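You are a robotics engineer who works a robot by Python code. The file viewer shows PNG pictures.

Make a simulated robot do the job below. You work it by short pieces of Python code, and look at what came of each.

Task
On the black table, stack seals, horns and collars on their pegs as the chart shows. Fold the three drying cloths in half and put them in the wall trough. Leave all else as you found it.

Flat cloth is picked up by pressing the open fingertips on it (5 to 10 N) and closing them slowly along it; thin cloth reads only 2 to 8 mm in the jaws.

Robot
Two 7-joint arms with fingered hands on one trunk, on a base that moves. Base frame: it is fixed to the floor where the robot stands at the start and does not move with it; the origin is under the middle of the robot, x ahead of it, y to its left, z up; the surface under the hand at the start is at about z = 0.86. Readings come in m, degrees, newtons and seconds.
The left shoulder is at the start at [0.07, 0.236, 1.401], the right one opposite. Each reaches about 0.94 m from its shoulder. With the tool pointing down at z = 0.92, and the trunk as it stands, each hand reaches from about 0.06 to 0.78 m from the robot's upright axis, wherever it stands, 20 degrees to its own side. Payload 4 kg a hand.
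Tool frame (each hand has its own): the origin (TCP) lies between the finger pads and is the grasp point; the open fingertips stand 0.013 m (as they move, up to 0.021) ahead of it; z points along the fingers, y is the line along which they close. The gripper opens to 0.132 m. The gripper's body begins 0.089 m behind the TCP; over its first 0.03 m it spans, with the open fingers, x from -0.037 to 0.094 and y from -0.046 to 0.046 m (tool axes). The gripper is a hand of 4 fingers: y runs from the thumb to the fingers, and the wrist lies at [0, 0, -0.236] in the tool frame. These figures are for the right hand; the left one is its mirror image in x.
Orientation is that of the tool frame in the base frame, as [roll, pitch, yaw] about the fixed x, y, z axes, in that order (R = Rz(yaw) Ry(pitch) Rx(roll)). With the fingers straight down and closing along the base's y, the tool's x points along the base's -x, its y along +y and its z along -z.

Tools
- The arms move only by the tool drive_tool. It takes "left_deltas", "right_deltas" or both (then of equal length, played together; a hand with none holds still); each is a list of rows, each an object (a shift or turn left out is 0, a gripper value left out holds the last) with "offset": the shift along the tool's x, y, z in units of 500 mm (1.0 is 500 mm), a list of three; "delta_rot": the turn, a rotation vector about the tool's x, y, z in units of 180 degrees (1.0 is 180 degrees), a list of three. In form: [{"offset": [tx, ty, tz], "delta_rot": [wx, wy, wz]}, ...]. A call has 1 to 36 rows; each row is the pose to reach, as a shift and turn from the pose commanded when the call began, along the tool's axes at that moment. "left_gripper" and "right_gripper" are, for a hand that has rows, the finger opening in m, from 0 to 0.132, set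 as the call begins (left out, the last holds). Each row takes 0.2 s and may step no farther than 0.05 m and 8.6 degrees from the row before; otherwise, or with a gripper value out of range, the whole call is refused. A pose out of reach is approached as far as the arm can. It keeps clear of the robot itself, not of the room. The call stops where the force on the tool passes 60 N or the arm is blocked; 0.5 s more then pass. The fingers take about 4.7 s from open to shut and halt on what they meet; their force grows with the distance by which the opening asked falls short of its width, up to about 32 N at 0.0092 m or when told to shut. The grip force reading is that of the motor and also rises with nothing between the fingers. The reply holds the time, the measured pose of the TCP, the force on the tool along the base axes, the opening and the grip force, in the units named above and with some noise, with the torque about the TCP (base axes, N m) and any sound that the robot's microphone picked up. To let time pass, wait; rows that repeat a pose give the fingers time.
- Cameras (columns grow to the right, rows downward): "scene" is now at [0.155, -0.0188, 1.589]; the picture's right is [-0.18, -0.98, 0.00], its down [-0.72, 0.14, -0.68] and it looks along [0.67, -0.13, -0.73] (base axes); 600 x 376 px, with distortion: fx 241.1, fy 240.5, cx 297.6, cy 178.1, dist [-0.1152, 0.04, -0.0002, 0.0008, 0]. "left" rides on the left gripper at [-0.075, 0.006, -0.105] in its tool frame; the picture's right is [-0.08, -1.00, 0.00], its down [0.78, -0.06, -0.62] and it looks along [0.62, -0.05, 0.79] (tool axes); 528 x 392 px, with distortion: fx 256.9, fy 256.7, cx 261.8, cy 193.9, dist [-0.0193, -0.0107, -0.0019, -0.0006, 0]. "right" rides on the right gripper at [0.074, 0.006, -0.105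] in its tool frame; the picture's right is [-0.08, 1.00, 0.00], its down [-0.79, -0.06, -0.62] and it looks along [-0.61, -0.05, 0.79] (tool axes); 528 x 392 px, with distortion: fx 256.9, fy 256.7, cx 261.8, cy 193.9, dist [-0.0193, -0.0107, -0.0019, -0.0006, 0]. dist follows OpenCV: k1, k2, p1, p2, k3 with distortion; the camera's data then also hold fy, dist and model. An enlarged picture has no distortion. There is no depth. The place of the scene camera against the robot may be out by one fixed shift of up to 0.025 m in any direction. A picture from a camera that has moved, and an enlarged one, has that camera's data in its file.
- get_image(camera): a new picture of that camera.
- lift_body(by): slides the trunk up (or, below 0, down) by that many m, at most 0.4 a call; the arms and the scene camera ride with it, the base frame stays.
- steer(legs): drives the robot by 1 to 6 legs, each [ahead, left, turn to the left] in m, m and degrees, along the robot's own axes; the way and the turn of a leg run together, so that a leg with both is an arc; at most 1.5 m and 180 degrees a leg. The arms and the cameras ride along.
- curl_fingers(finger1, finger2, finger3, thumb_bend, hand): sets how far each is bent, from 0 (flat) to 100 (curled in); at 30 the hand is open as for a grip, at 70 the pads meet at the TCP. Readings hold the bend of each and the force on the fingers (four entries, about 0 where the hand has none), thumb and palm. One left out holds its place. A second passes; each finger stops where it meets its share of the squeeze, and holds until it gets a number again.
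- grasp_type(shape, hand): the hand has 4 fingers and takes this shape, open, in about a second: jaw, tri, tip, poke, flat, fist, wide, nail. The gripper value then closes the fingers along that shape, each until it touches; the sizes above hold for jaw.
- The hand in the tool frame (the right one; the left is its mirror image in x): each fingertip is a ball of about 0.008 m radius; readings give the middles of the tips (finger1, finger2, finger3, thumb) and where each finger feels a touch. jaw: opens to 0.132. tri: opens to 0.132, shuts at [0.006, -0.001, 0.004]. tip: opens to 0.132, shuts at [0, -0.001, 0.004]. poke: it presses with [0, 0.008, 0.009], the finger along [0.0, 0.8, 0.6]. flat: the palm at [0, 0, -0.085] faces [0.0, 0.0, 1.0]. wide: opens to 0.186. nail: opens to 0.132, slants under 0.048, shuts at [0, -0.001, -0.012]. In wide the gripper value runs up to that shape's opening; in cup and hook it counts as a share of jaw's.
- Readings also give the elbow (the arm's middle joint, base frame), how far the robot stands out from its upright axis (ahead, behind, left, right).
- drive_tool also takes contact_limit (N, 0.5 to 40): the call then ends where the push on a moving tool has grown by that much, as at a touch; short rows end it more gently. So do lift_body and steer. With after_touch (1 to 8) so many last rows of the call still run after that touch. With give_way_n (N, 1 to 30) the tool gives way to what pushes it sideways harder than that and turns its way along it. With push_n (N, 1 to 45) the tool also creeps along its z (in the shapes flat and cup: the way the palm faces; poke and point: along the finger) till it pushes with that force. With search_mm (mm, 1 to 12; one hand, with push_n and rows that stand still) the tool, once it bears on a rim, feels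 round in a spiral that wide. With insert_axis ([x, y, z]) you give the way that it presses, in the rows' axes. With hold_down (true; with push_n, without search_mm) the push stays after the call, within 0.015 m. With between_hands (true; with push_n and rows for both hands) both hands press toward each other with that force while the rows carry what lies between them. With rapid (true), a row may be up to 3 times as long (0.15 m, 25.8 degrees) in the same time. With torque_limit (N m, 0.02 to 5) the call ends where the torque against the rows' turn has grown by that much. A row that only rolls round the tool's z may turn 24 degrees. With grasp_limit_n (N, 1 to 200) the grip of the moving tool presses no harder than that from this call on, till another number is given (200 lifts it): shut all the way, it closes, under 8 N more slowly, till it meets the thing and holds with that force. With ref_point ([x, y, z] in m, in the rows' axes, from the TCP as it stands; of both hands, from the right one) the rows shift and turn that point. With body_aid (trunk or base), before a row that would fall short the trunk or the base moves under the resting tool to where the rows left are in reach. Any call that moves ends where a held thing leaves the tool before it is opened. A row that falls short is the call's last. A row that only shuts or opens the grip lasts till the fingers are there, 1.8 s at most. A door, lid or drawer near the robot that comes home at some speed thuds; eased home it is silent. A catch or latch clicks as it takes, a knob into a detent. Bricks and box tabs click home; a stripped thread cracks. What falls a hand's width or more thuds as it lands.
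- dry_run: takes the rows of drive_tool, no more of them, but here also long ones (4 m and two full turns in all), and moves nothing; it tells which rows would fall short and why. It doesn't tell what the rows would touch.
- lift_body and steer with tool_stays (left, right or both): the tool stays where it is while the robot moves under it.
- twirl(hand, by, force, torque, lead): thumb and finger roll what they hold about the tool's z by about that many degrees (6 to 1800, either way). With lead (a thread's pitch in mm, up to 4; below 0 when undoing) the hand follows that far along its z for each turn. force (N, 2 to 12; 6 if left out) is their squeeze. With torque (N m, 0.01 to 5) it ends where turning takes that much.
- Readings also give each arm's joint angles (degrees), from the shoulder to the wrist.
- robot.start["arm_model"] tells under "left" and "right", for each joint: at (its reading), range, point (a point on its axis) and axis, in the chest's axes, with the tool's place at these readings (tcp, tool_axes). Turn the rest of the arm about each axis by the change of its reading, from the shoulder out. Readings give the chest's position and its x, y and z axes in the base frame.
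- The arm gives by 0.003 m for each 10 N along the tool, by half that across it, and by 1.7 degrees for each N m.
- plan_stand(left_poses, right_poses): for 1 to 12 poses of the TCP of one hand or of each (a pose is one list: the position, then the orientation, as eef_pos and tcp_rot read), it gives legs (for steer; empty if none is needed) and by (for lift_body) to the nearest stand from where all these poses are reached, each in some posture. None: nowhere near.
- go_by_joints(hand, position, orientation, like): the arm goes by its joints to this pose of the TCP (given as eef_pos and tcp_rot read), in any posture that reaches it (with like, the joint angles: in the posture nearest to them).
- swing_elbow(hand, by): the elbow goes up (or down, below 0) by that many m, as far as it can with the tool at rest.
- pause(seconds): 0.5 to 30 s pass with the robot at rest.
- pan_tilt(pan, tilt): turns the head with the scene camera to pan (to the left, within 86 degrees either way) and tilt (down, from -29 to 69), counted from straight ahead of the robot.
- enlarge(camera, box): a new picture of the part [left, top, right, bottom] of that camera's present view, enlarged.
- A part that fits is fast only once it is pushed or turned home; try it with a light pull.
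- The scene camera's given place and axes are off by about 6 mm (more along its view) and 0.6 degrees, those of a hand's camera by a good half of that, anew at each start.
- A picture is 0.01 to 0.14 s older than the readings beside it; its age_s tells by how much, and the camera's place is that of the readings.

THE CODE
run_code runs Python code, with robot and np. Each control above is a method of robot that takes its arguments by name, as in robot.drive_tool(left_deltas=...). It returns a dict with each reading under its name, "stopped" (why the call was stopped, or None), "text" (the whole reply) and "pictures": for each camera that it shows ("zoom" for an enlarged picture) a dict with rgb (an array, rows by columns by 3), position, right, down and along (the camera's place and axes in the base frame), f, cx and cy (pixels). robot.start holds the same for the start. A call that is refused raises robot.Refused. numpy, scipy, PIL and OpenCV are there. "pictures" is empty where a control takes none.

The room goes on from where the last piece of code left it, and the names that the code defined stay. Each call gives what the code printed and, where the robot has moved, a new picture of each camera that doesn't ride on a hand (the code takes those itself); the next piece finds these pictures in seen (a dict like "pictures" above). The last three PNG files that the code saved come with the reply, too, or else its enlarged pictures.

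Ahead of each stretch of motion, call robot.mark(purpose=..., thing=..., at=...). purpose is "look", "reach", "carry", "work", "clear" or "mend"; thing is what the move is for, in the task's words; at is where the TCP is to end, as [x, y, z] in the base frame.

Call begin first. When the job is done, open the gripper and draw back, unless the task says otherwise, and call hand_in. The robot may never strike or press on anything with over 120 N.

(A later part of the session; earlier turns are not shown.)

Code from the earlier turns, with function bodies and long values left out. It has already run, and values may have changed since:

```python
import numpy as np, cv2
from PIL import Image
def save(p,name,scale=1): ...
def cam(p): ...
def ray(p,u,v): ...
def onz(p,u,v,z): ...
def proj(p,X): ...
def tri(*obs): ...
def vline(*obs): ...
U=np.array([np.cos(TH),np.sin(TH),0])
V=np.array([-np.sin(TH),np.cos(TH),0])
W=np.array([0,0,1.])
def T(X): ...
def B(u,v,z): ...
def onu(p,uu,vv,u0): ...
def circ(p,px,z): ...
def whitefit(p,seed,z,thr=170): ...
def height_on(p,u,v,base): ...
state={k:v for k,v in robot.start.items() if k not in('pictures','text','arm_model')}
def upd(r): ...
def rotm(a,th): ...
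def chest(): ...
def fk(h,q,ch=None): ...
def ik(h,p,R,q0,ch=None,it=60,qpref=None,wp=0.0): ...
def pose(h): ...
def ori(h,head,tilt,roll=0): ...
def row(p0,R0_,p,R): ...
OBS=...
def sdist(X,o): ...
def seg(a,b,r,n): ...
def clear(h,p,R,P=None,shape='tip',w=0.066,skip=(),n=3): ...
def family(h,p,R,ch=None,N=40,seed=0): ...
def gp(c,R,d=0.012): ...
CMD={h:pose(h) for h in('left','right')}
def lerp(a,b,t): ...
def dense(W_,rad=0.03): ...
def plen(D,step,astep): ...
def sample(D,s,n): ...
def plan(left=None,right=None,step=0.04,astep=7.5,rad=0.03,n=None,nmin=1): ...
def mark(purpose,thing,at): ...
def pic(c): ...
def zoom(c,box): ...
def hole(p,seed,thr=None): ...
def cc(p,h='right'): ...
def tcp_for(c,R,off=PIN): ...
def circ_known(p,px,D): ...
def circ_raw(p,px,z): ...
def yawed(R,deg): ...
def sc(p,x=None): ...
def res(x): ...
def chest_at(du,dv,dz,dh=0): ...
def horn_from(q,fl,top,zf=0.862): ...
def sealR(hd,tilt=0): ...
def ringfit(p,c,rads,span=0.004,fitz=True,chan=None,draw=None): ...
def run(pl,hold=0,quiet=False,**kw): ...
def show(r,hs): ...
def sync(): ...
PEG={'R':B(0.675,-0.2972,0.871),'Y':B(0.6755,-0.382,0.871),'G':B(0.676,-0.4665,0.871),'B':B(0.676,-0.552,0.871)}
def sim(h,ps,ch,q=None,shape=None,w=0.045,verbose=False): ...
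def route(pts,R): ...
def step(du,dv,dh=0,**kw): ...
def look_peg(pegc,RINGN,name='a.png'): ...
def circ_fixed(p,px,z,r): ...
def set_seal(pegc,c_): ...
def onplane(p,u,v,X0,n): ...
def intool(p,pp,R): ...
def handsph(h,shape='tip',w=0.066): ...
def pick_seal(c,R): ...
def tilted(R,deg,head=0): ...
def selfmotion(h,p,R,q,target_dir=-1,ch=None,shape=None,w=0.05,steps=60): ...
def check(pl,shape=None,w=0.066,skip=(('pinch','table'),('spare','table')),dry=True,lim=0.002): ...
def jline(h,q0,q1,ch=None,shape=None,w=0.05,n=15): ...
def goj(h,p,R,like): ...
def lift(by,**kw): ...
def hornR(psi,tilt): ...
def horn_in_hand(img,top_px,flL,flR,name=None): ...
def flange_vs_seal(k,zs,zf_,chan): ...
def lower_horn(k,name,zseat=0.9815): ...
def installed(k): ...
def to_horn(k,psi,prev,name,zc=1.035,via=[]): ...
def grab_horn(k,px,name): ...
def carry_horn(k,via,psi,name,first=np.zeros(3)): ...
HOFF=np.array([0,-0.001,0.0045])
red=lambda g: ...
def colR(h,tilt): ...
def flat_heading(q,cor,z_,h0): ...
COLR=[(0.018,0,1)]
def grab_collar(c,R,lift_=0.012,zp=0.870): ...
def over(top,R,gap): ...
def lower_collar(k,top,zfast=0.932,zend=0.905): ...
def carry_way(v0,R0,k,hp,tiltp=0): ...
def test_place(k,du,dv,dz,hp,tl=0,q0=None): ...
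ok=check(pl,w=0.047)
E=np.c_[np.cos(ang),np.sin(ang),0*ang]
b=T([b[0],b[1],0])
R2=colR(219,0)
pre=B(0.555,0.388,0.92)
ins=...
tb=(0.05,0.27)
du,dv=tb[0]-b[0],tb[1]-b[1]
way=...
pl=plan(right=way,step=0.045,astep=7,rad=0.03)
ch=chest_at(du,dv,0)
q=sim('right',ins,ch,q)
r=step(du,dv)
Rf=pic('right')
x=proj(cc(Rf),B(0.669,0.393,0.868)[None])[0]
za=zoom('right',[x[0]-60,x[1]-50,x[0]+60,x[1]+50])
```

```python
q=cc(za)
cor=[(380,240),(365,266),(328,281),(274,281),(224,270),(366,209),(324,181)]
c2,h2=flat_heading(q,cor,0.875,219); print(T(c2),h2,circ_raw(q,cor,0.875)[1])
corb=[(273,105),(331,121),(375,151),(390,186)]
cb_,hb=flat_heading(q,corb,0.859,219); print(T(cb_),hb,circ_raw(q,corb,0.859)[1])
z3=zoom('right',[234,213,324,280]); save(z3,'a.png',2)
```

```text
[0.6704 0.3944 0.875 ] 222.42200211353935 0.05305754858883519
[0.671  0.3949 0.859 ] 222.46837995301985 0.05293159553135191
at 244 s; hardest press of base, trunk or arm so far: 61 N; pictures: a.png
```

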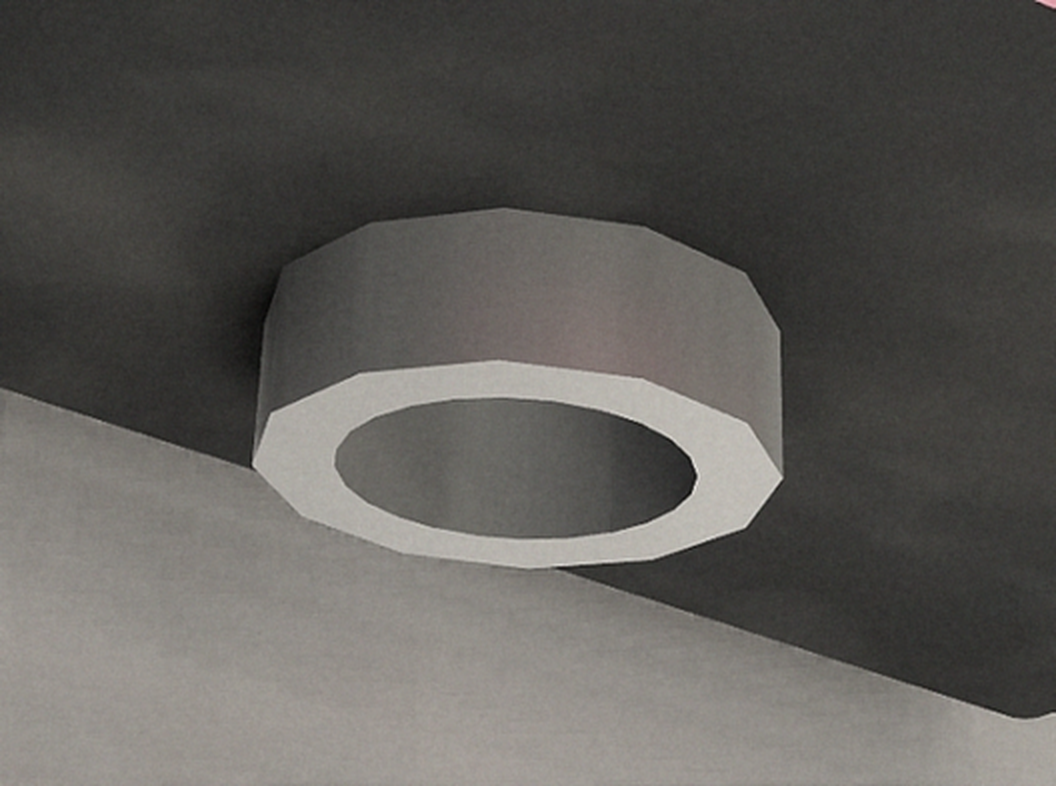

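```python
cor3=[(x/2,y/2) for x,y in [(272,413),(360,374),(500,360),(643,379),(748,423),(782,477),(746,528),(652,560),(530,568),(402,552),(303,517),(253,465)]]
c3,h3=flat_heading(cc(z3),cor3,0.875,210); print('c3',T(c3),h3,circ_raw(cc(z3),cor3,0.875)[1])
OBS['c3']=('cyl',T(c3)[0],T(c3)[1],0.858,0.875,0.027)
c2=B(0.6706,0.3946,0.875); OBS['c2']=('cyl',0.6706,0.3946,0.858,0.875,0.027)
R2=colR(222.4,0)
way=[(B(0.574,0.387,0.891),tilted(R2,12,22)),(B(0.617,0.384,0.882),R2),(B(0.653,0.384,0.882),R2),(tcp_for(np.r_[c2[:2],0.877],R2,HOFF),R2)]
pl=plan(right=way,step=0.02,astep=5,rad=0.012)
ok=check(pl,w=0.068); assert ok
mark('reach','collar',tcp_for(np.r_[c2[:2],0.870],R2,HOFF))
r=run(pl)
za=zoom('right',[160,80,360,230]); save(za,'a.png',1)
```

```text
c3 [0.7013 0.5037 0.875 ] 204.77313543665332 0.05292615644247139
right 9 rows; ikerr 0.000 q [ 40. -16. -16.  50. -15. -93. -86.] margins [ 81.   7. 115.  48.  67.  15.  86.] elbow [0.3767 0.1902 1.1291] [(0.005, 6, 'pinch', 'c2'), (0.006, 3, 'fore', 'trough'), (0.006, 3, 'wrist', 'trough'), (0.032, 8, 'box', 'wall'), (0.034, 8, 'body', 'wall')]
["right hand would fall short: row 5, 6, 7, 8, 9 (row 5: the arm would meet the robot's body; short by 0.017 m and 4.0 degrees; another posture of the arm reaches the last pose; with body_aid the robot looks for a place from which the rows are in reach)"]
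Traceback (most recent call last):
  File "code121", line 8, in <module>
    ok=check(pl,w=0.068); assert ok
                                 ^^
AssertionError
at 244 s; hardest press of base, trunk or arm so far: 61 N; pictures: scene
```

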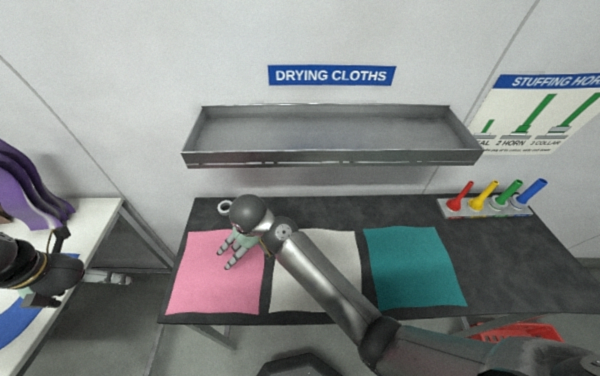

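```python
ch=chest_at(-0.03,0.0,0,10); q=sim('right',[CMD['right']]+pl['right'],ch); print(np.round(q))
r=step(-0.03,0.0,10,tool_stays='right')
pl=plan(right=way,step=0.02,astep=5,rad=0.012)
ok=check(pl,w=0.068); print(ok)
```

```text
err 0.000 min [  12.   -8.  -22.   57.  -16. -102.  -88.] max [ 38.  -1.  -7. 103. -14. -96. -74.] [((0.006, 4), ('fore', 'trough')), ((0.038, 9), ('fore', 'brkL2')), ((0.04, 9), ('fore', 'brkL3')), ((0.045, 9), ('fore', 'brkL1'))]
[ 38.  -8.  -7.  57. -15. -96. -88.]
left T [0.2755 0.7782 1.0102] err [-0.1142  0.0477  0.0002] ang 9.8 F [-0.4, -0.1, -0.3] w 0.1318 ff [0.0, 0.0, 0.0, 0.1, 0.0] touch None q [116.6, 80.6, -127.3, 125.7, -72.9, -8.5, -137.2] elb [-0.0252  0.8578  1.381 ]
right T [0.5547 0.3863 0.9195] err [-0.0001 -0.0015  0.0002] ang 0.2 F [-0.1, -0.2, -0.7] w 0.067 ff [0.0, 0.0, 0.0, 0.1, 0.0] touch None q [11.8, -1.0, -22.2, 103.4, -14.7, -99.1, -72.8] elb [0.2537 0.1164 1.0281]
  t 245.5 stopped None {'hardest press of base, trunk or arm so far': '61 N', 'stops so far': 1} chest z 1.3611
base [0.0235 0.2688 0.    ] 10.2
right 9 rows; ikerr 0.000 q [ 39.  -8.  -8.  56. -15. -96. -87.] margins [ 79.  14. 126.  44.  67.  13.  85.] elbow [0.3715 0.1976 1.114 ] [(0.005, 6, 'pinch', 'c2'), (0.006, 3, 'fore', 'trough'), (0.006, 3, 'wrist', 'trough'), (0.032, 8, 'box', 'wall'), (0.034, 8, 'body', 'wall')]
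['every row is in reach']
True
at 246 s; hardest press of base, trunk or arm so far: 61 N; pictures: scene
```

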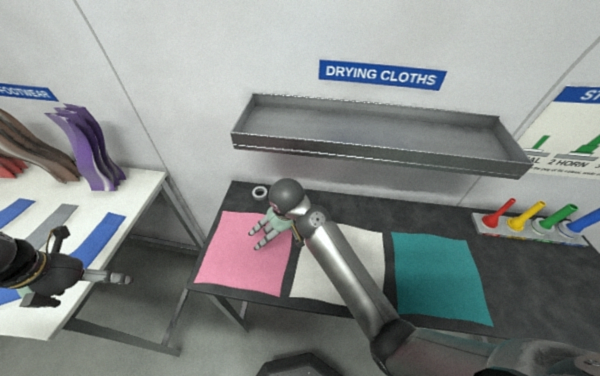

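```python
mark('reach','collar',tcp_for(np.r_[c2[:2],0.870],R2,HOFF))
r=run(pl)
za=zoom('right',[160,80,360,230]); save(za,'a.png',1)
```

```text
right T [0.6704 0.395  0.8818] err [ 0.0005 -0.0003  0.0003] ang 0.3 F [0.4, -0.3, -0.5] w 0.067 ff [0.0, 0.0, 0.0, 0.1, 0.0] touch None q [37.9, -8.2, -7.5, 58.1, -16.0, -97.0, -86.4] elb [0.3702 0.1946 1.1099]
  t 247.6 stopped None {'hardest press of base, trunk or arm so far': '61 N', 'stops so far': 1} chest z 1.3611
at 248 s; hardest press of base, trunk or arm so far: 61 N; pictures: scene, a.png
```

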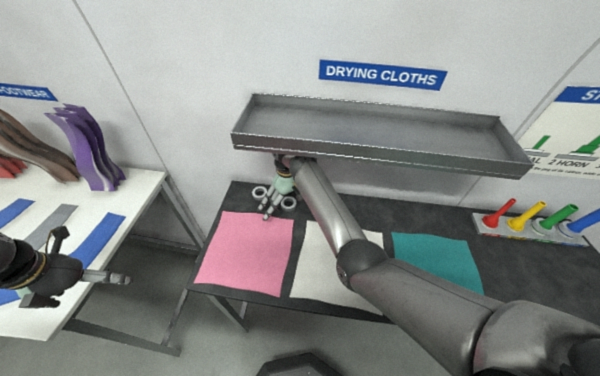

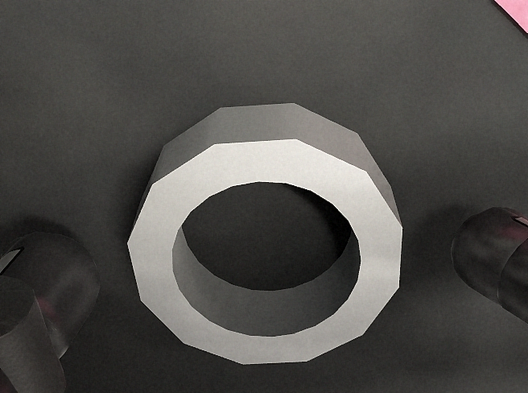

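```python
q=cc(za)
cor=[(215,144),(298,139),(367,171),(402,227),(400,287),(366,335),(307,362),(243,364),(186,343),(142,302),(127,242),(153,183)]
c2,h2=flat_heading(q,cor,0.875,222); print(T(c2),h2,circ_raw(q,cor,0.875)[1])
assert np.linalg.norm(T(c2)[:2]-[0.6706,0.3946])<0.004 and abs(h2-222)<5
R2=colR(h2,0)
CIN=grab_collar(c2,R2,0.008); OBS.pop('c2'); print(CIN)
top=np.r_[PEG['Y'][:2],1.0025]
for hp in (208,214,219): print(hp,test_place('Y',0,0,0,hp))
Rp=colR(214,0)
way=[(B(0.618,0.395,0.883),R2),(B(0.574,0.392,0.892),tilted(R2,12,22)),(B(0.535,0.35,0.92),tilted(R2,17,22)),(B(0.51,0.10,0.96),tilted(colR(216,0),19,10)),(B(0.53,-0.15,1.0),tilted(Rp,19,-15)),(B(0.60,-0.32,1.04),tilted(Rp,14,-25)),(over(top,Rp,0.018)-U*0.012,tilted(Rp,2,-25)),(over(top,Rp,0.010),Rp)]
pl=plan(right=way,step=0.04,astep=6,rad=0.02)
ok=check(pl,w=0.047); print(ok)
q=np.array(state['right_joint angles'])
for p,R in pl['right']:
    q,e,a,P=ik('right',p,R,q); print(T(p),np.round(q),T(P[3]),clear('right',p,R,P,'tip',0.047,(('pinch','table'),('spare','table')),1))
```

```text
[0.6718 0.3944 0.875 ] 222.02779216385736 0.05301920651635259
right T [0.6708 0.3953 0.8746] err [ 0.     -0.0002  0.    ] ang 0.0 F [0.3, -0.6, 0.0] w 0.0475 ff [0.0, 8.6, 0.0, 0.1, 8.9] touch [None, [-0.0001, 0.0254, 0.0057], None, [0.0002, -0.0273, 0.0029]] q [37.4, -8.0, -7.7, 57.8, -15.8, -95.4, -86.0] elb [0.3693 0.1934 1.1073]
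  t 250.0 stopped None {'hardest press of base, trunk or arm so far': '61 N', 'stops so far': 1} chest z 1.3611
right T [0.671  0.3961 0.8821] err [ 0.0002  0.0007 -0.0005] ang 0.1 F [0.3, -0.1, -1.6] w 0.0473 ff [0.0, 9.0, 0.0, 0.1, 8.9] touch [None, [-0.0002, 0.0261, 0.0047], None, [-0.0005, -0.0266, 0.0025]] q [37.5, -8.2, -7.4, 58.8, -16.0, -96.5, -86.0] elb [0.369  0.1946 1.108 ]
  t 250.9 stopped None {'hardest press of base, trunk or arm so far': '61 N', 'stops so far': 1} chest z 1.3611
bore top [0.6721 0.396  0.8816] 72 [-0.0008 -0.0007  0.0005] [0.0004 0.0007 0.004 ]
[-0.0008 -0.0007  0.0005]
208 [(np.float64(0.0), np.float64(0.0), [43, 50, 41, 40, -4, -102, -156], 12), (np.float64(0.001), np.float64(0.2), [50, 54, 34, 10, 0, -77, -159], 8)]
214 [(np.float64(0.0), np.float64(0.0), [43, 51, 41, 40, -6, -102, -161], 11), (np.float64(0.002), np.float64(0.2), [50, 54, 34, 10, 0, -77, -165], 6)]
219 [(np.float64(0.0), np.float64(0.0), [43, 51, 42, 40, -7, -102, -164], 7), (np.float64(0.002), np.float64(0.2), [50, 54, 34, 10, 0, -77, -170], 1)]
right 26 rows; ikerr 0.000 q [  42.   50.   41.   39.   -4. -101. -162.] margins [56.  9. 85.  8. 65.  1.  6.] elbow [ 0.4041 -0.1453  1.2261] [(0.006, 1, 'fore', 'trough'), (0.006, 1, 'wrist', 'trough'), (0.015, 25, 'pinch', 'iY'), (0.022, 18, 'box', 'trough'), (0.025, 25, 'box', 'wall')]
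['every row is in reach']
True
[0.6494 0.3956 0.8825] [ 34.  -9.  -8.  63. -16. -98. -85.] [0.3531 0.1942 1.0969] [(0.008, 'fore', 'trough')]
[0.6106 0.3944 0.8849] [  26.   -9.  -11.   76.  -17. -101.  -83.] [0.3149 0.1824 1.0685] [(0.006, 'fore', 'trough')]
[0.5867 0.3925 0.8896] [  19.   -6.  -15.   87.  -17. -100.  -80.] [0.2835 0.1594 1.0469] [(0.009, 'fore', 'trough')]
[0.5604 0.3773 0.9018] [ 12.  -3. -18.  99. -18. -99. -77.] [0.2522 0.129  1.0297] [(0.037, 'fore', 'trough')]
[0.5381 0.3495 0.9181] [   6.   -1.  -17.  109.  -19. -100.  -77.] [0.2232 0.105  1.02  ] [(0.063, 'fore', 'trough')]
[0.5312 0.3119 0.9261] [   2.   -1.  -13.  116.  -19. -101.  -81.] [0.2001 0.0918 1.0156] [(0.072, 'fore', 'trough')]
[0.5273 0.2732 0.9323] [  -2.   -1.   -7.  121.  -19. -102.  -86.] [0.1782 0.0854 1.0137] [(0.077, 'fore', 'trough')]
[0.5234 0.2345 0.9385] [  -5.   -3.   -1.  125.  -19. -103.  -91.] [0.1571 0.0847 1.0134] [(0.082, 'body', 'trough')]
[0.5196 0.1958 0.9447] [  -8.   -5.    5.  129.  -18. -103.  -98.] [0.1383 0.0901 1.0146] [(0.086, 'body', 'trough')]
[0.5157 0.1571 0.9509] [ -10.   -8.   12.  132.  -17. -103. -107.] [0.1242 0.1015 1.0169] [(0.086, 'box', 'trough')]
[0.5118 0.1184 0.9571] [ -10.  -12.   19.  135.  -14. -104. -116.] [0.1172 0.1171 1.0196] [(0.084, 'box', 'trough')]
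[0.5116 0.0795 0.9633] [  -8.  -14.   26.  136.  -12. -105. -126.] [0.1236 0.1291 1.0207] [(0.08, 'box', 'trough')]
[0.5147 0.0408 0.9695] [  -5.  -14.   33.  136.   -9. -107. -134.] [0.1399 0.1324 1.0197] [(0.074, 'box', 'trough')]
[0.5178 0.002  0.9757] [  -2.  -13.   39.  135.   -7. -108. -141.] [0.1594 0.1297 1.0184] [(0.067, 'box', 'trough')]
[ 0.5209 -0.0368  0.9819] [   2.  -11.   45.  133.   -5. -110. -147.] [0.1803 0.1215 1.0174] [(0.061, 'box', 'trough')]
[ 0.524  -0.0755  0.9881] [   5.   -8.   50.  131.   -4. -111. -153.] [0.2015 0.1088 1.0173] [(0.054, 'box', 'trough')]
[ 0.5271 -0.1143  0.9943] [   7.   -5.   54.  129.   -3. -112. -158.] [0.2219 0.0924 1.0186] [(0.048, 'box', 'trough')]
[ 0.5323 -0.1527  1.0009] [  10.   -1.   58.  125.   -2. -112. -162.] [0.2428 0.0717 1.022 ] [(0.04, 'box', 'trough')]
[ 0.5459 -0.1887  1.0091] [  13.    5.   60.  119.   -2. -114. -164.] [0.2685 0.0434 1.0299] [(0.022, 'box', 'trough')]
[ 0.5606 -0.2243  1.0175] [  15.   11.   61.  113.   -3. -114. -165.] [0.2914 0.014  1.0416] [(0.026, 'box', 'trough')]
[ 0.5752 -0.2599  1.0259] [  17.   17.   61.  105.   -3. -114. -166.] [ 0.3111 -0.0153  1.0568] [(0.053, 'body', 'trough')]
[ 0.5899 -0.2955  1.0342] [  20.   23.   62.   97.   -3. -113. -166.] [ 0.3283 -0.0443  1.0754] [(0.058, 'pinch', 'iR')]
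[ 0.6093 -0.329   1.0394] [  22.   30.   60.   87.   -4. -112. -166.] [ 0.3465 -0.0761  1.102 ] [(0.042, 'pinch', 'iY')]
[ 0.637  -0.357   1.0382] [  28.   39.   55.   69.   -4. -109. -164.] [ 0.3706 -0.1107  1.1451] [(0.018, 'pinch', 'iY')]
[ 0.66   -0.3782  1.0359] [  36.   47.   47.   51.   -4. -105. -163.] [ 0.3921 -0.1367  1.1956] [(0.016, 'pinch', 'iY')]
[ 0.6732 -0.3811  1.029 ] [  42.   50.   41.   39.   -4. -101. -162.] [ 0.4041 -0.1453  1.2261] [(0.015, 'pinch', 'iY')]
at 251 s; hardest press of base, trunk or arm so far: 61 N; pictures: scene, a.png
```

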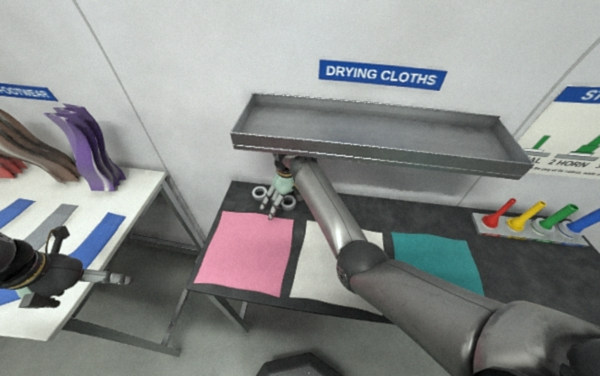

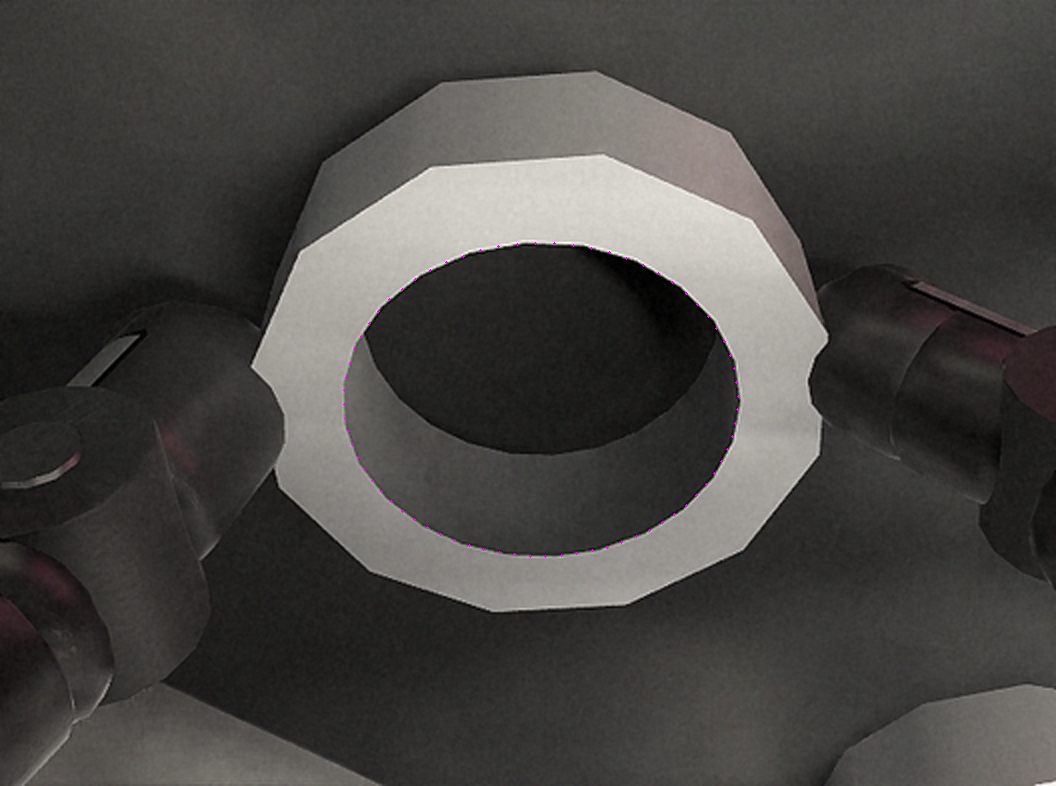

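```python
Rp=colR(212,0)
def carryY(Rp,start=None):
    return [(B(0.505,0.10,0.955),tilted(colR(214,0),20,10)),(B(0.515,-0.15,0.99),tilted(Rp,21,-15)),(B(0.59,-0.325,1.04),tilted(Rp,15,-25)),(over(top,Rp,0.018)-U*0.012,tilted(Rp,2,-25)),(over(top,Rp,0.010),Rp)]
ex=[(B(0.618,0.395,0.883),R2),(B(0.574,0.392,0.892),tilted(R2,12,22)),(B(0.535,0.35,0.92),tilted(R2,17,22))]
pl=plan(right=ex+carryY(Rp),step=0.04,astep=6,rad=0.02)
pe=pl['right'][-1][0]
pl2={'right':pl['right']+[(np.r_[pe[:2],z_],Rp) for z_ in np.linspace(1.01,0.916,5)]}
print(check(pl2,w=0.047,skip=(('pinch','table'),('spare','table'),'iY','hubY','colY')))
for dv_ in (-0.03,-0.05): print(test_place('Y',0,dv_,0,214))
```

```text
right 31 rows; ikerr 0.002 q [  50.   54.   34.   10.   -0.  -78. -163.] margins [54.  7. 84.  7. 65.  2.  4.] elbow [ 0.414  -0.1521  1.2589] [(0.005, 29, 'spare', 'iR'), (0.006, 1, 'fore', 'trough'), (0.006, 1, 'wrist', 'trough'), (0.016, 30, 'spare', 'hubR'), (0.019, 30, 'spare', 'colR')]
['every row is in reach']
True
[(np.float64(0.0), np.float64(0.0), [38, 45, 44, 50, -5, -107, -159], 8), (np.float64(0.0), np.float64(0.0), [36, 44, 44, 35, -4, -89, -160], 12)]
[(np.float64(0.0), np.float64(0.0), [36, 43, 44, 56, -3, -110, -160], 5), (np.float64(0.0), np.float64(0.0), [33, 40, 45, 43, -3, -93, -160], 12)]
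at 251 s; hardest press of base, trunk or arm so far: 61 N; pictures: scene
```

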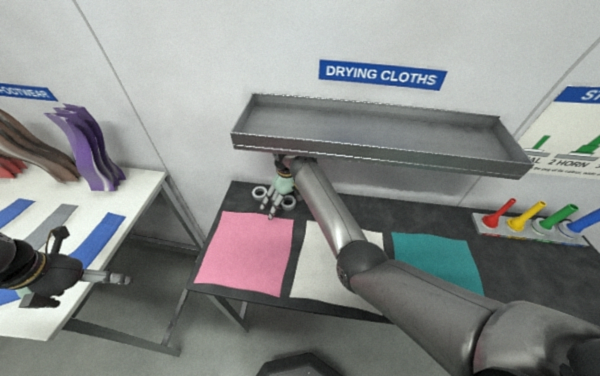

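```python
Rp=colR(215,0)
pl=plan(right=ex+carryY(Rp),step=0.04,astep=6,rad=0.02)
assert check(pl,w=0.047)
mark('carry','collar',over(top,Rp,-0.102))
r=run(pl)
def look_over(rad):
    global CIN
    za=zoom('right',[160,110,360,260]); p,R=pose('right')
    c_,n=ringfit(cc(za),p+R@CIN,COLR,span=0.003); print('bore',T(c_),n,R.T@(c_-p))
    im=cv2.resize(za['rgb'],None,fx=2,fy=2,interpolation=cv2.INTER_CUBIC)
    for x in proj(cc(za),top+rad*E): cv2.circle(im,(int(2*x[0]),int(2*x[1])),1,(255,0,255),-1)
    Image.fromarray(im).save('a.png'); return za
za=look_over(0.009)
```

```text
right 26 rows; ikerr 0.000 q [  42.   50.   41.   39.   -2. -101. -164.] margins [54.  7. 84.  7. 65.  2.  2.] elbow [ 0.4044 -0.1447  1.2259] [(0.006, 1, 'fore', 'trough'), (0.006, 1, 'wrist', 'trough'), (0.015, 25, 'pinch', 'iY'), (0.025, 25, 'box', 'wall'), (0.032, 25, 'body', 'wall')]
['every row is in reach']
right T [ 0.6737 -0.384   1.0279] err [ 0.0006 -0.0029 -0.0011] ang 0.3 F [0.4, -0.3, -1.4] w 0.0473 ff [0.0, 9.1, 0.1, 0.0, 9.1] touch [None, [0.0003, 0.0265, 0.0053], None, [-0.0002, -0.0269, 0.0041]] q [42.4, 51.4, 44.7, 38.3, -19.1, -101.6, -150.7] elb [ 0.4022 -0.1526  1.2291]
  t 256.6 stopped None {'hardest press of base, trunk or arm so far': '61 N', 'stops so far': 1} chest z 1.3605
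bore [ 0.6749 -0.3842  1.0271] 71 [-0.0009 -0.0008  0.0008]
at 257 s; hardest press of base, trunk or arm so far: 61 N; pictures: scene, a.png
```

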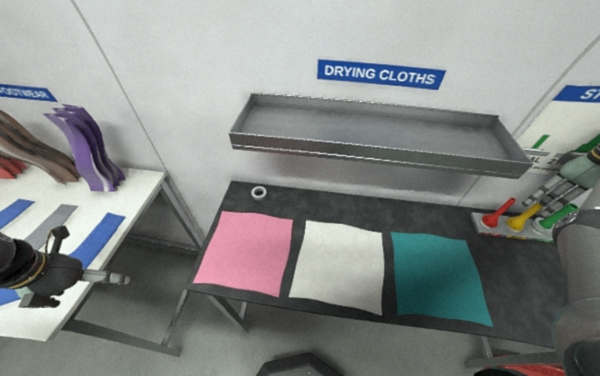

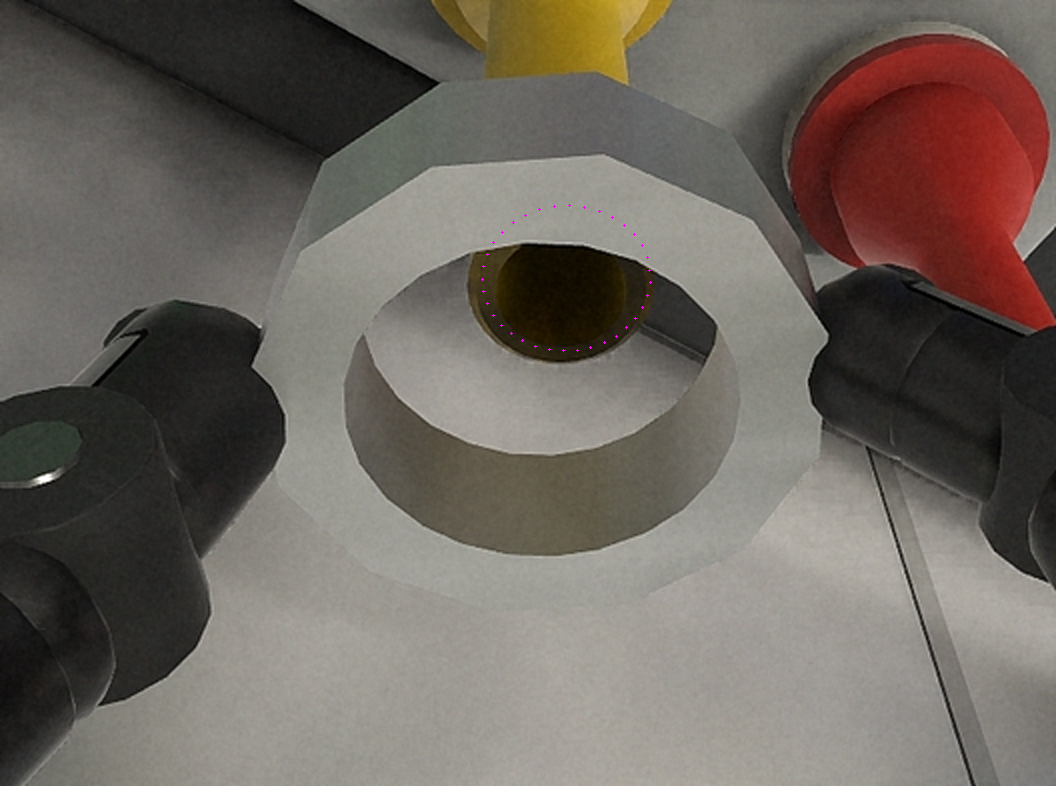

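```python
top=top+U*0.001-V*0.0002
r=lift(-0.03)
p,R=CMD['right']; print(T(p+R@CIN))
assert check({'right':[(np.r_[p[:2],z_],R) for z_ in np.linspace(0.99,0.915,6)]},w=0.062,skip=(('pinch','table'),('spare','table'),'iY','hubY','colY'))
lower_collar('Y',top,zfast=0.932,zend=0.916); print(T(pose('right')[0]),state['right_force'])
```

```text
right T [ 0.6744 -0.3836  0.9989] err [ 0.0006  0.0004 -0.029 ] ang 0.3 F [0.1, -0.1, -1.7] w 0.0473 ff [0.0, 9.1, 0.0, 0.1, 9.1] touch [None, [-0.0002, 0.0256, 0.0044], None, [-0.0004, -0.0267, 0.0041]] q [42.5, 51.4, 44.9, 38.4, -19.4, -101.5, -150.5] elb [ 0.4021 -0.1526  1.1989]
  t 257.6 stopped None {'hardest press of base, trunk or arm so far': '61 N', 'stops so far': 1} chest z 1.3309
[ 0.6754 -0.3838  0.9984]
right 6 rows; ikerr 0.000 q [  43.   53.   39.   22.  -14.  -86. -153.] margins [108.  75. 104.  20.  65.  16.  19.] elbow [ 0.402  -0.1575  1.2069] [(0.009, 3, 'spare', 'iR'), (0.018, 5, 'body', 'iG'), (0.018, 5, 'pinch', 'colG'), (0.018, 5, 'spare', 'hubR'), (0.019, 5, 'spare', 'colR')]
['every row is in reach']
right T [ 0.6742 -0.3809  0.9162] err [0.     0.0004 0.0002] ang 0.1 F [0.0, -0.5, -1.9] w 0.0473 ff [0.1, 9.1, 0.1, 0.0, 9.1] touch [None, [-0.0002, 0.0258, 0.0053], None, [-0.0001, -0.027, 0.0038]] q [40.3, 51.6, 42.3, 26.9, -17.6, -88.6, -150.9] elb [ 0.3983 -0.1543  1.194 ]
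  t 261.4 stopped None {'hardest press of base, trunk or arm so far': '61 N', 'stops so far': 1} chest z 1.3309
palm force [0.1, 9.1, 0.1, 0.0, 9.1, 0.1]
[ 0.6742 -0.3809  0.9162] [0.0, -0.5, -1.9]
at 261 s; hardest press of base, trunk or arm so far: 61 N; pictures: scene, a.png
```

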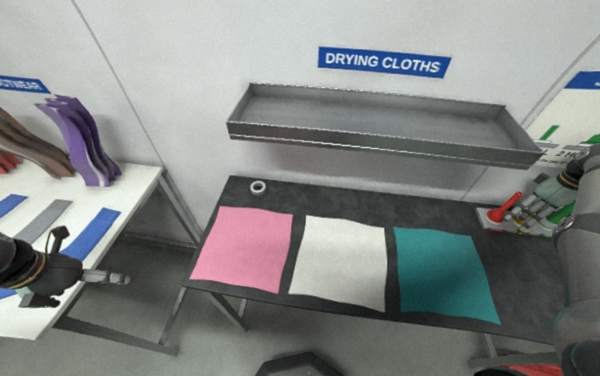

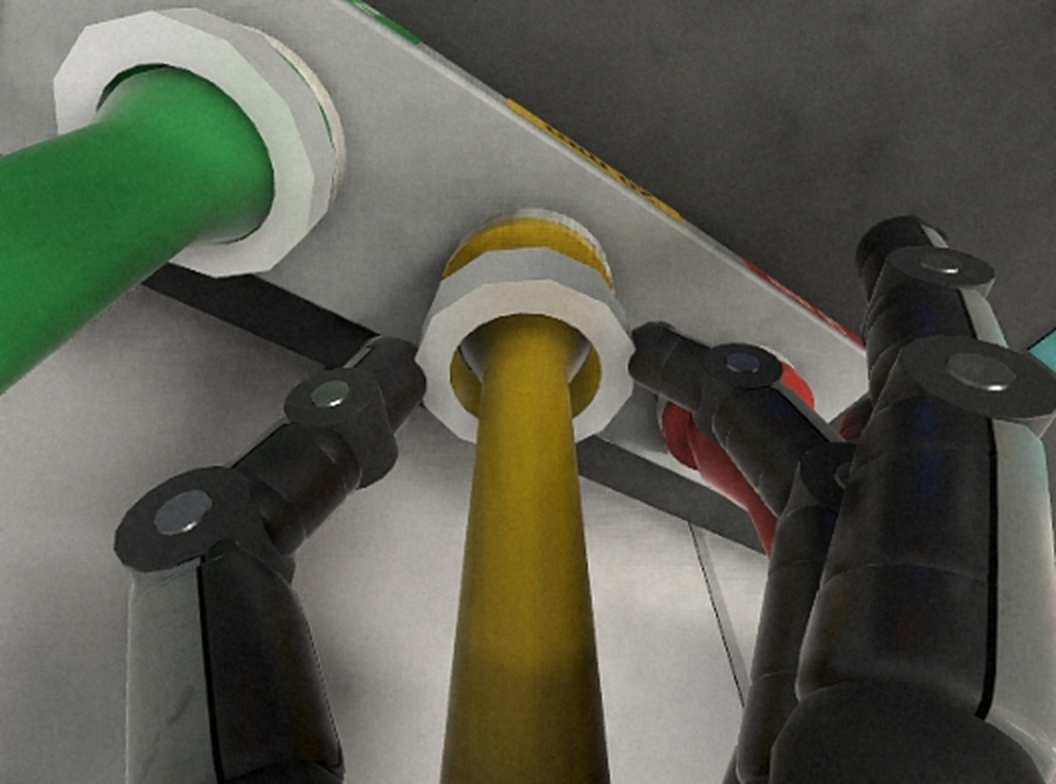

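```python
p,R=CMD['right']; mark('clear','collar',np.r_[p[:2],1.033])
r=run({'right':[(p,R)]*2},right_gripper=0.062)
Rf=pic('right'); save(Rf,'a.png',2)
p,R=CMD['right']
pl=plan(right=[(np.r_[p[:2],1.033],R)],step=0.03); 
assert check(pl,w=0.062,skip=(('pinch','table'),('spare','table'),'iY','hubY','colY'))
r=run(pl)
Rf=pic('right'); save(Rf,'b.png',2)
c3=B(0.7013,0.5037,0.875)
for h in (174.8,204.8,234.8):
  for tl in (14,18,22):
    R3=colR(h,tl); pg=tcp_for(np.r_[c3[:2],0.870],R3,HOFF)
    q,e,a,P=ik('right',pg+W*0.012,R3,np.array([38,-8,-8,58,-16,-90,-70.]))
    print(h,tl,round(e,3),np.round(q),T(P[3]),clear('right',pg+W*0.012,R3,P,'tip',0.068,(('pinch','table'),'c3'),4))
```

```text
right T [ 0.6741 -0.3808  0.9164] err [-0.      0.0001  0.0002] ang 0.0 F [0.4, -0.5, -0.6] w 0.0612 ff [0.0, 0.0, 0.0, 0.0, 0.0] touch None q [40.3, 51.6, 42.3, 26.9, -17.6, -88.6, -150.9] elb [ 0.3983 -0.1543  1.194 ]
  t 262.9 stopped None {'hardest press of base, trunk or arm so far': '61 N', 'stops so far': 1} chest z 1.3309
right 6 rows; ikerr 0.000 q [  46.   52.   43.   40.  -22. -105. -148.] margins [107.  74. 103.  25.  62.  10.  21.] elbow [ 0.407  -0.1539  1.2104] [(0.007, 0, 'spare', 'iR'), (0.024, 0, 'box', 'wall'), (0.026, 0, 'pinch', 'colG'), (0.026, 0, 'pinch', 'colR'), (0.028, 0, 'body', 'iG')]
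['every row is in reach']
right T [ 0.6736 -0.3813  1.0333] err [-0.0005 -0.0005  0.0003] ang 0.1 F [0.5, -0.2, 0.0] w 0.0614 ff [0.1, 0.1, 0.0, 0.1, 0.0] touch None q [45.1, 51.9, 45.5, 41.1, -24.1, -106.3, -146.8] elb [ 0.4071 -0.1528  1.208 ]
  t 264.6 stopped None {'hardest press of base, trunk or arm so far': '61 N', 'stops so far': 1} chest z 1.3309
174.8 14 0.0 [ 51. -16. -25.  38.   6. -81. -43.] [0.3888 0.2576 1.1462] [(-0.006, 'fore', 'brkL3'), (-0.006, 'wrist', 'brkL3'), (0.002, 'fore', 'brkL4'), (0.003, 'wrist', 'brkL4')]
174.8 18 0.0 [ 48. -14. -30.  43.   7. -81. -41.] [0.3834 0.2478 1.1305] [(0.007, 'fore', 'brkL3'), (0.007, 'fore', 'brkL4'), (0.007, 'wrist', 'brkL3'), (0.007, 'wrist', 'brkL4')]
174.8 22 0.0 [ 46. -12. -35.  47.   9. -81. -39.] [0.3801 0.2382 1.1188] [(0.016, 'fore', 'brkL4'), (0.016, 'wrist', 'brkL4'), (0.02, 'spare', 'table'), (0.022, 'fore', 'trough')]
204.8 14 0.0 [ 47. -13. -19.  46.  -9. -81. -63.] [0.3866 0.2337 1.1219] [(-0.01, 'fore', 'brkL3'), (-0.01, 'wrist', 'brkL3'), (-0.002, 'fore', 'brkL2'), (-0.002, 'wrist', 'brkL2')]
204.8 18 0.0 [ 43. -11. -22.  53.  -9. -79. -62.] [0.3778 0.2209 1.1036] [(0.001, 'fore', 'brkL3'), (0.001, 'wrist', 'brkL3'), (0.005, 'fore', 'brkL4'), (0.005, 'wrist', 'brkL4')]
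204.8 22 0.0 [ 40.  -9. -25.  58.  -8. -77. -61.] [0.3705 0.2075 1.0886] [(0.012, 'fore', 'brkL4'), (0.012, 'wrist', 'brkL4'), (0.015, 'fore', 'brkL3'), (0.016, 'wrist', 'brkL3')]
234.8 14 0.0 [ 48. -12. -10.  44. -25. -79. -85.] [0.3968 0.2277 1.1284] [(-0.014, 'fore', 'brkL2'), (-0.014, 'wrist', 'brkL2'), (-0.008, 'fore', 'brkL3'), (-0.008, 'wrist', 'brkL3')]
234.8 18 0.0 [ 44. -11. -10.  50. -26. -77. -84.] [0.3851 0.2179 1.1086] [(0.003, 'fore', 'brkL2'), (0.003, 'fore', 'brkL3'), (0.003, 'wrist', 'brkL2'), (0.003, 'wrist', 'brkL3')]
234.8 22 0.0 [ 40. -10. -10.  56. -27. -75. -84.] [0.3738 0.2087 1.0921] [(0.013, 'pinch', 'wall'), (0.017, 'fore', 'brkL3'), (0.017, 'wrist', 'brkL3'), (0.019, 'fore', 'brkL2')]
at 265 s; hardest press of base, trunk or arm so far: 61 N; pictures: scene, a.png, b.png
```

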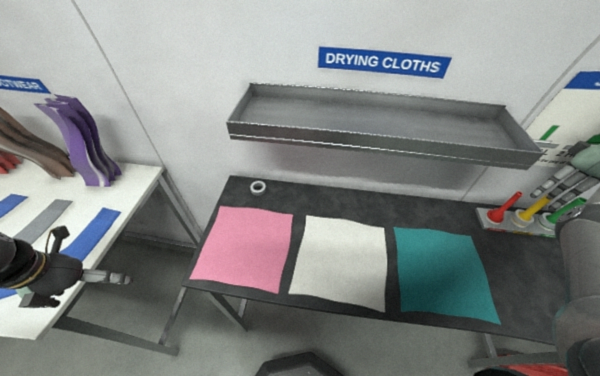

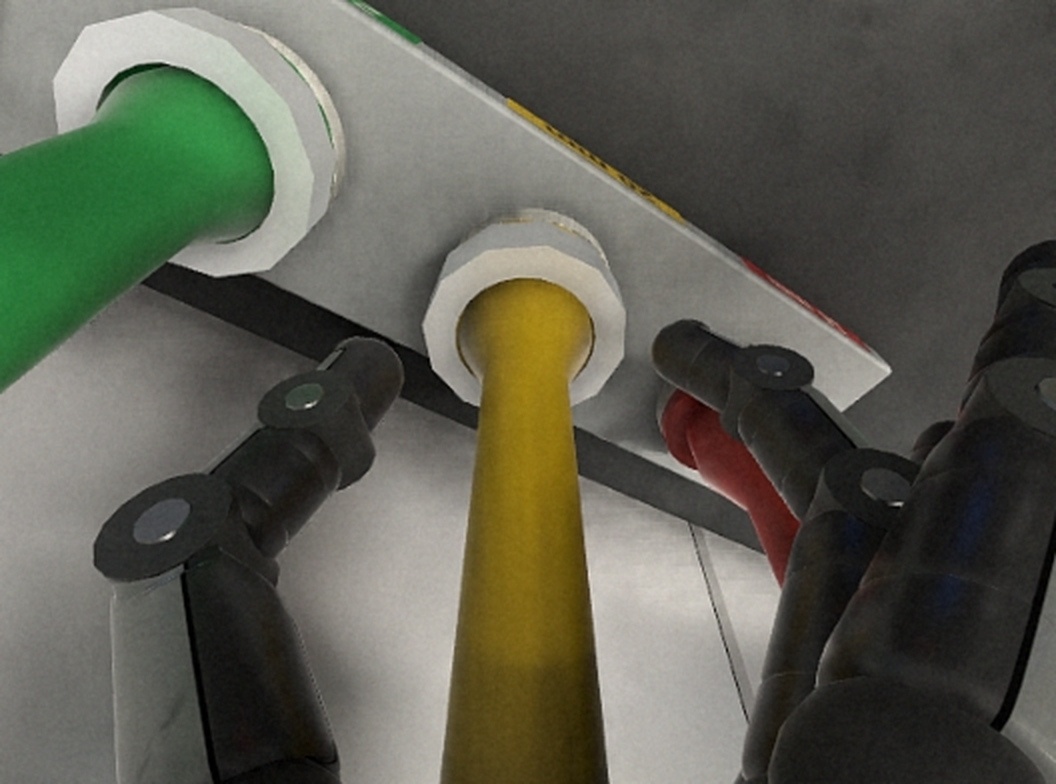

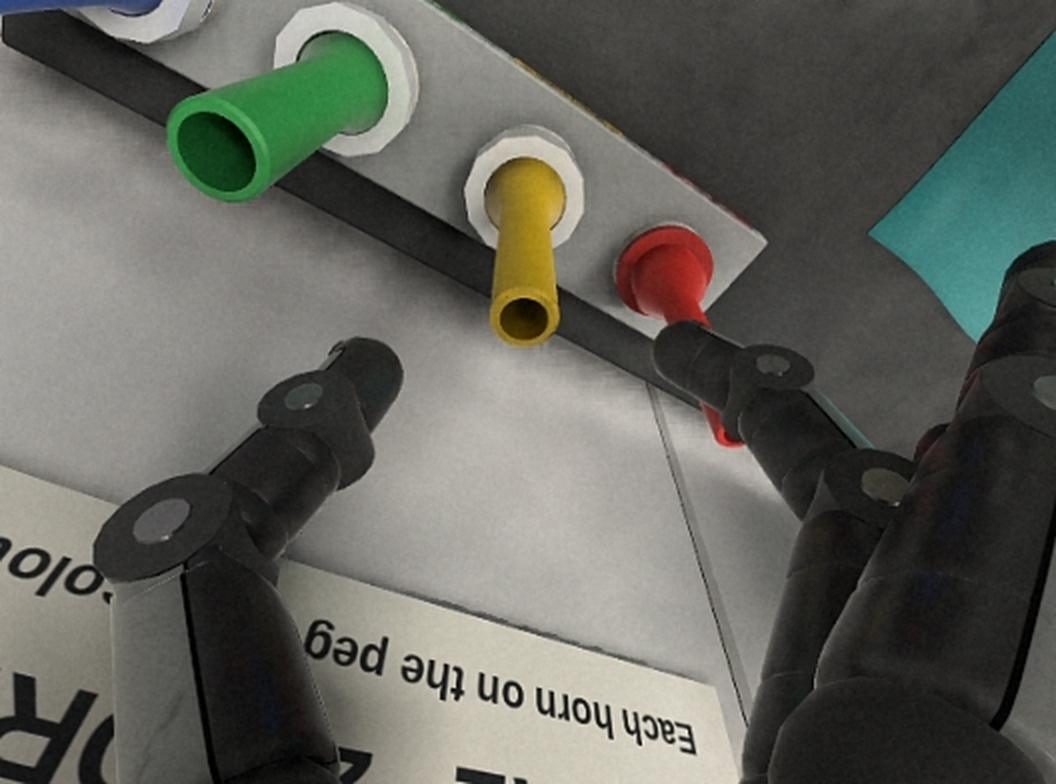

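```python
topR=np.r_[PEG['R'][:2],1.0025]
for tl in (22,25):
  for hp in (195,205,215,225,235):
    Rp=colR(hp,tl); w_={}
    for zc in np.linspace(1.02,0.90,8):
        p=tcp_for(np.r_[topR[:2],zc-0.005],Rp,HOFF)
        for d,k,nm in clear('right',p,Rp,None,'tip',0.062,(('pinch','table'),('pinch','iR'),('pinch','hubR'),('pinch','colR')),10):
            if d<w_.get((k,nm),(9,))[0]: w_[(k,nm)]=(d,round(zc,3))
    print(tl,hp,sorted([(v,k) for k,v in w_.items()])[:4])
R3=colR(204.8,24); pg=tcp_for(np.r_[c3[:2],0.870],R3,HOFF)
R0_=CMD['right'][1]
way=[(B(0.595,-0.335,1.04),tilted(colR(213,0),15,-25)),(B(0.515,-0.15,0.985),tilted(colR(210,0),22,-10)),(B(0.51,0.10,0.95),tilted(colR(207,0),24,10)),(B(0.55,0.38,0.925),R3),(B(0.625,0.468,0.895),R3),(pg+W*0.013,R3)]
pl=plan(right=way,step=0.045,astep=7,rad=0.03)
print(check(pl,w=0.068))
```

```text
22 195 [((-0.007, np.float64(0.9)), ('body', 'iR')), ((0.007, np.float64(0.917)), ('spare', 'iR')), ((0.011, np.float64(0.9)), ('pinch', 'colY')), ((0.012, np.float64(0.9)), ('box', 'iR'))]
22 205 [((-0.007, np.float64(0.9)), ('body', 'iR')), ((0.007, np.float64(0.917)), ('spare', 'iR')), ((0.012, np.float64(0.9)), ('box', 'iR')), ((0.014, np.float64(0.9)), ('pinch', 'colY'))]
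22 215 [((-0.007, np.float64(0.9)), ('body', 'iR')), ((0.007, np.float64(0.917)), ('spare', 'iR')), ((0.012, np.float64(0.9)), ('box', 'iR')), ((0.014, np.float64(0.9)), ('body', 'iY'))]
22 225 [((-0.007, np.float64(0.9)), ('body', 'iR')), ((0.003, np.float64(0.917)), ('body', 'iY')), ((0.007, np.float64(0.917)), ('spare', 'iR')), ((0.012, np.float64(0.9)), ('box', 'iR'))]
22 235 [((-0.008, np.float64(0.9)), ('body', 'iY')), ((-0.007, np.float64(0.9)), ('body', 'iR')), ((0.007, np.float64(0.917)), ('spare', 'iR')), ((0.012, np.float64(0.9)), ('box', 'iR'))]
25 195 [((-0.002, np.float64(0.9)), ('body', 'iR')), ((0.009, np.float64(0.9)), ('spare', 'iR')), ((0.011, np.float64(0.9)), ('pinch', 'colY')), ((0.013, np.float64(0.9)), ('box', 'iR'))]
25 205 [((-0.002, np.float64(0.9)), ('body', 'iR')), ((0.009, np.float64(0.9)), ('spare', 'iR')), ((0.013, np.float64(0.9)), ('box', 'iR')), ((0.013, np.float64(0.9)), ('pinch', 'colY'))]
25 215 [((-0.002, np.float64(0.9)), ('body', 'iR')), ((0.009, np.float64(0.9)), ('spare', 'iR')), ((0.013, np.float64(0.9)), ('body', 'iY')), ((0.013, np.float64(0.9)), ('box', 'iR'))]
25 225 [((-0.002, np.float64(0.9)), ('body', 'iR')), ((0.004, np.float64(0.917)), ('body', 'iY')), ((0.009, np.float64(0.9)), ('spare', 'iR')), ((0.013, np.float64(0.9)), ('box', 'iR'))]
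25 235 [((-0.008, np.float64(0.917)), ('body', 'iY')), ((-0.002, np.float64(0.9)), ('body', 'iR')), ((0.009, np.float64(0.9)), ('spare', 'iR')), ((0.013, np.float64(0.9)), ('box', 'iR'))]
right 25 rows; ikerr 0.011 q [ 41.  -6. -28.  59. -19. -75. -48.] margins [55.  4. 82.  4. 56.  0.  3.] elbow [0.3797 0.1932 1.0886] [(0.005, 24, 'pinch', 'c3'), (0.017, 0, 'pinch', 'iY'), (0.017, 24, 'fore', 'brkL4'), (0.017, 24, 'wrist', 'brkL4'), (0.02, 22, 'fore', 'trough')]
['right hand would fall short: row 3, 4, 5, 6, 7, 8, 9, 10, 11 (row 3: joint 6 at its end (1 is at the shoulder); short by 0.011 m and 1.0 degrees; another posture of the arm reaches the last pose; with body_aid the robot looks for a place from which the rows are in reach)']
False
at 265 s; hardest press of base, trunk or arm so far: 61 N; pictures: scene
```

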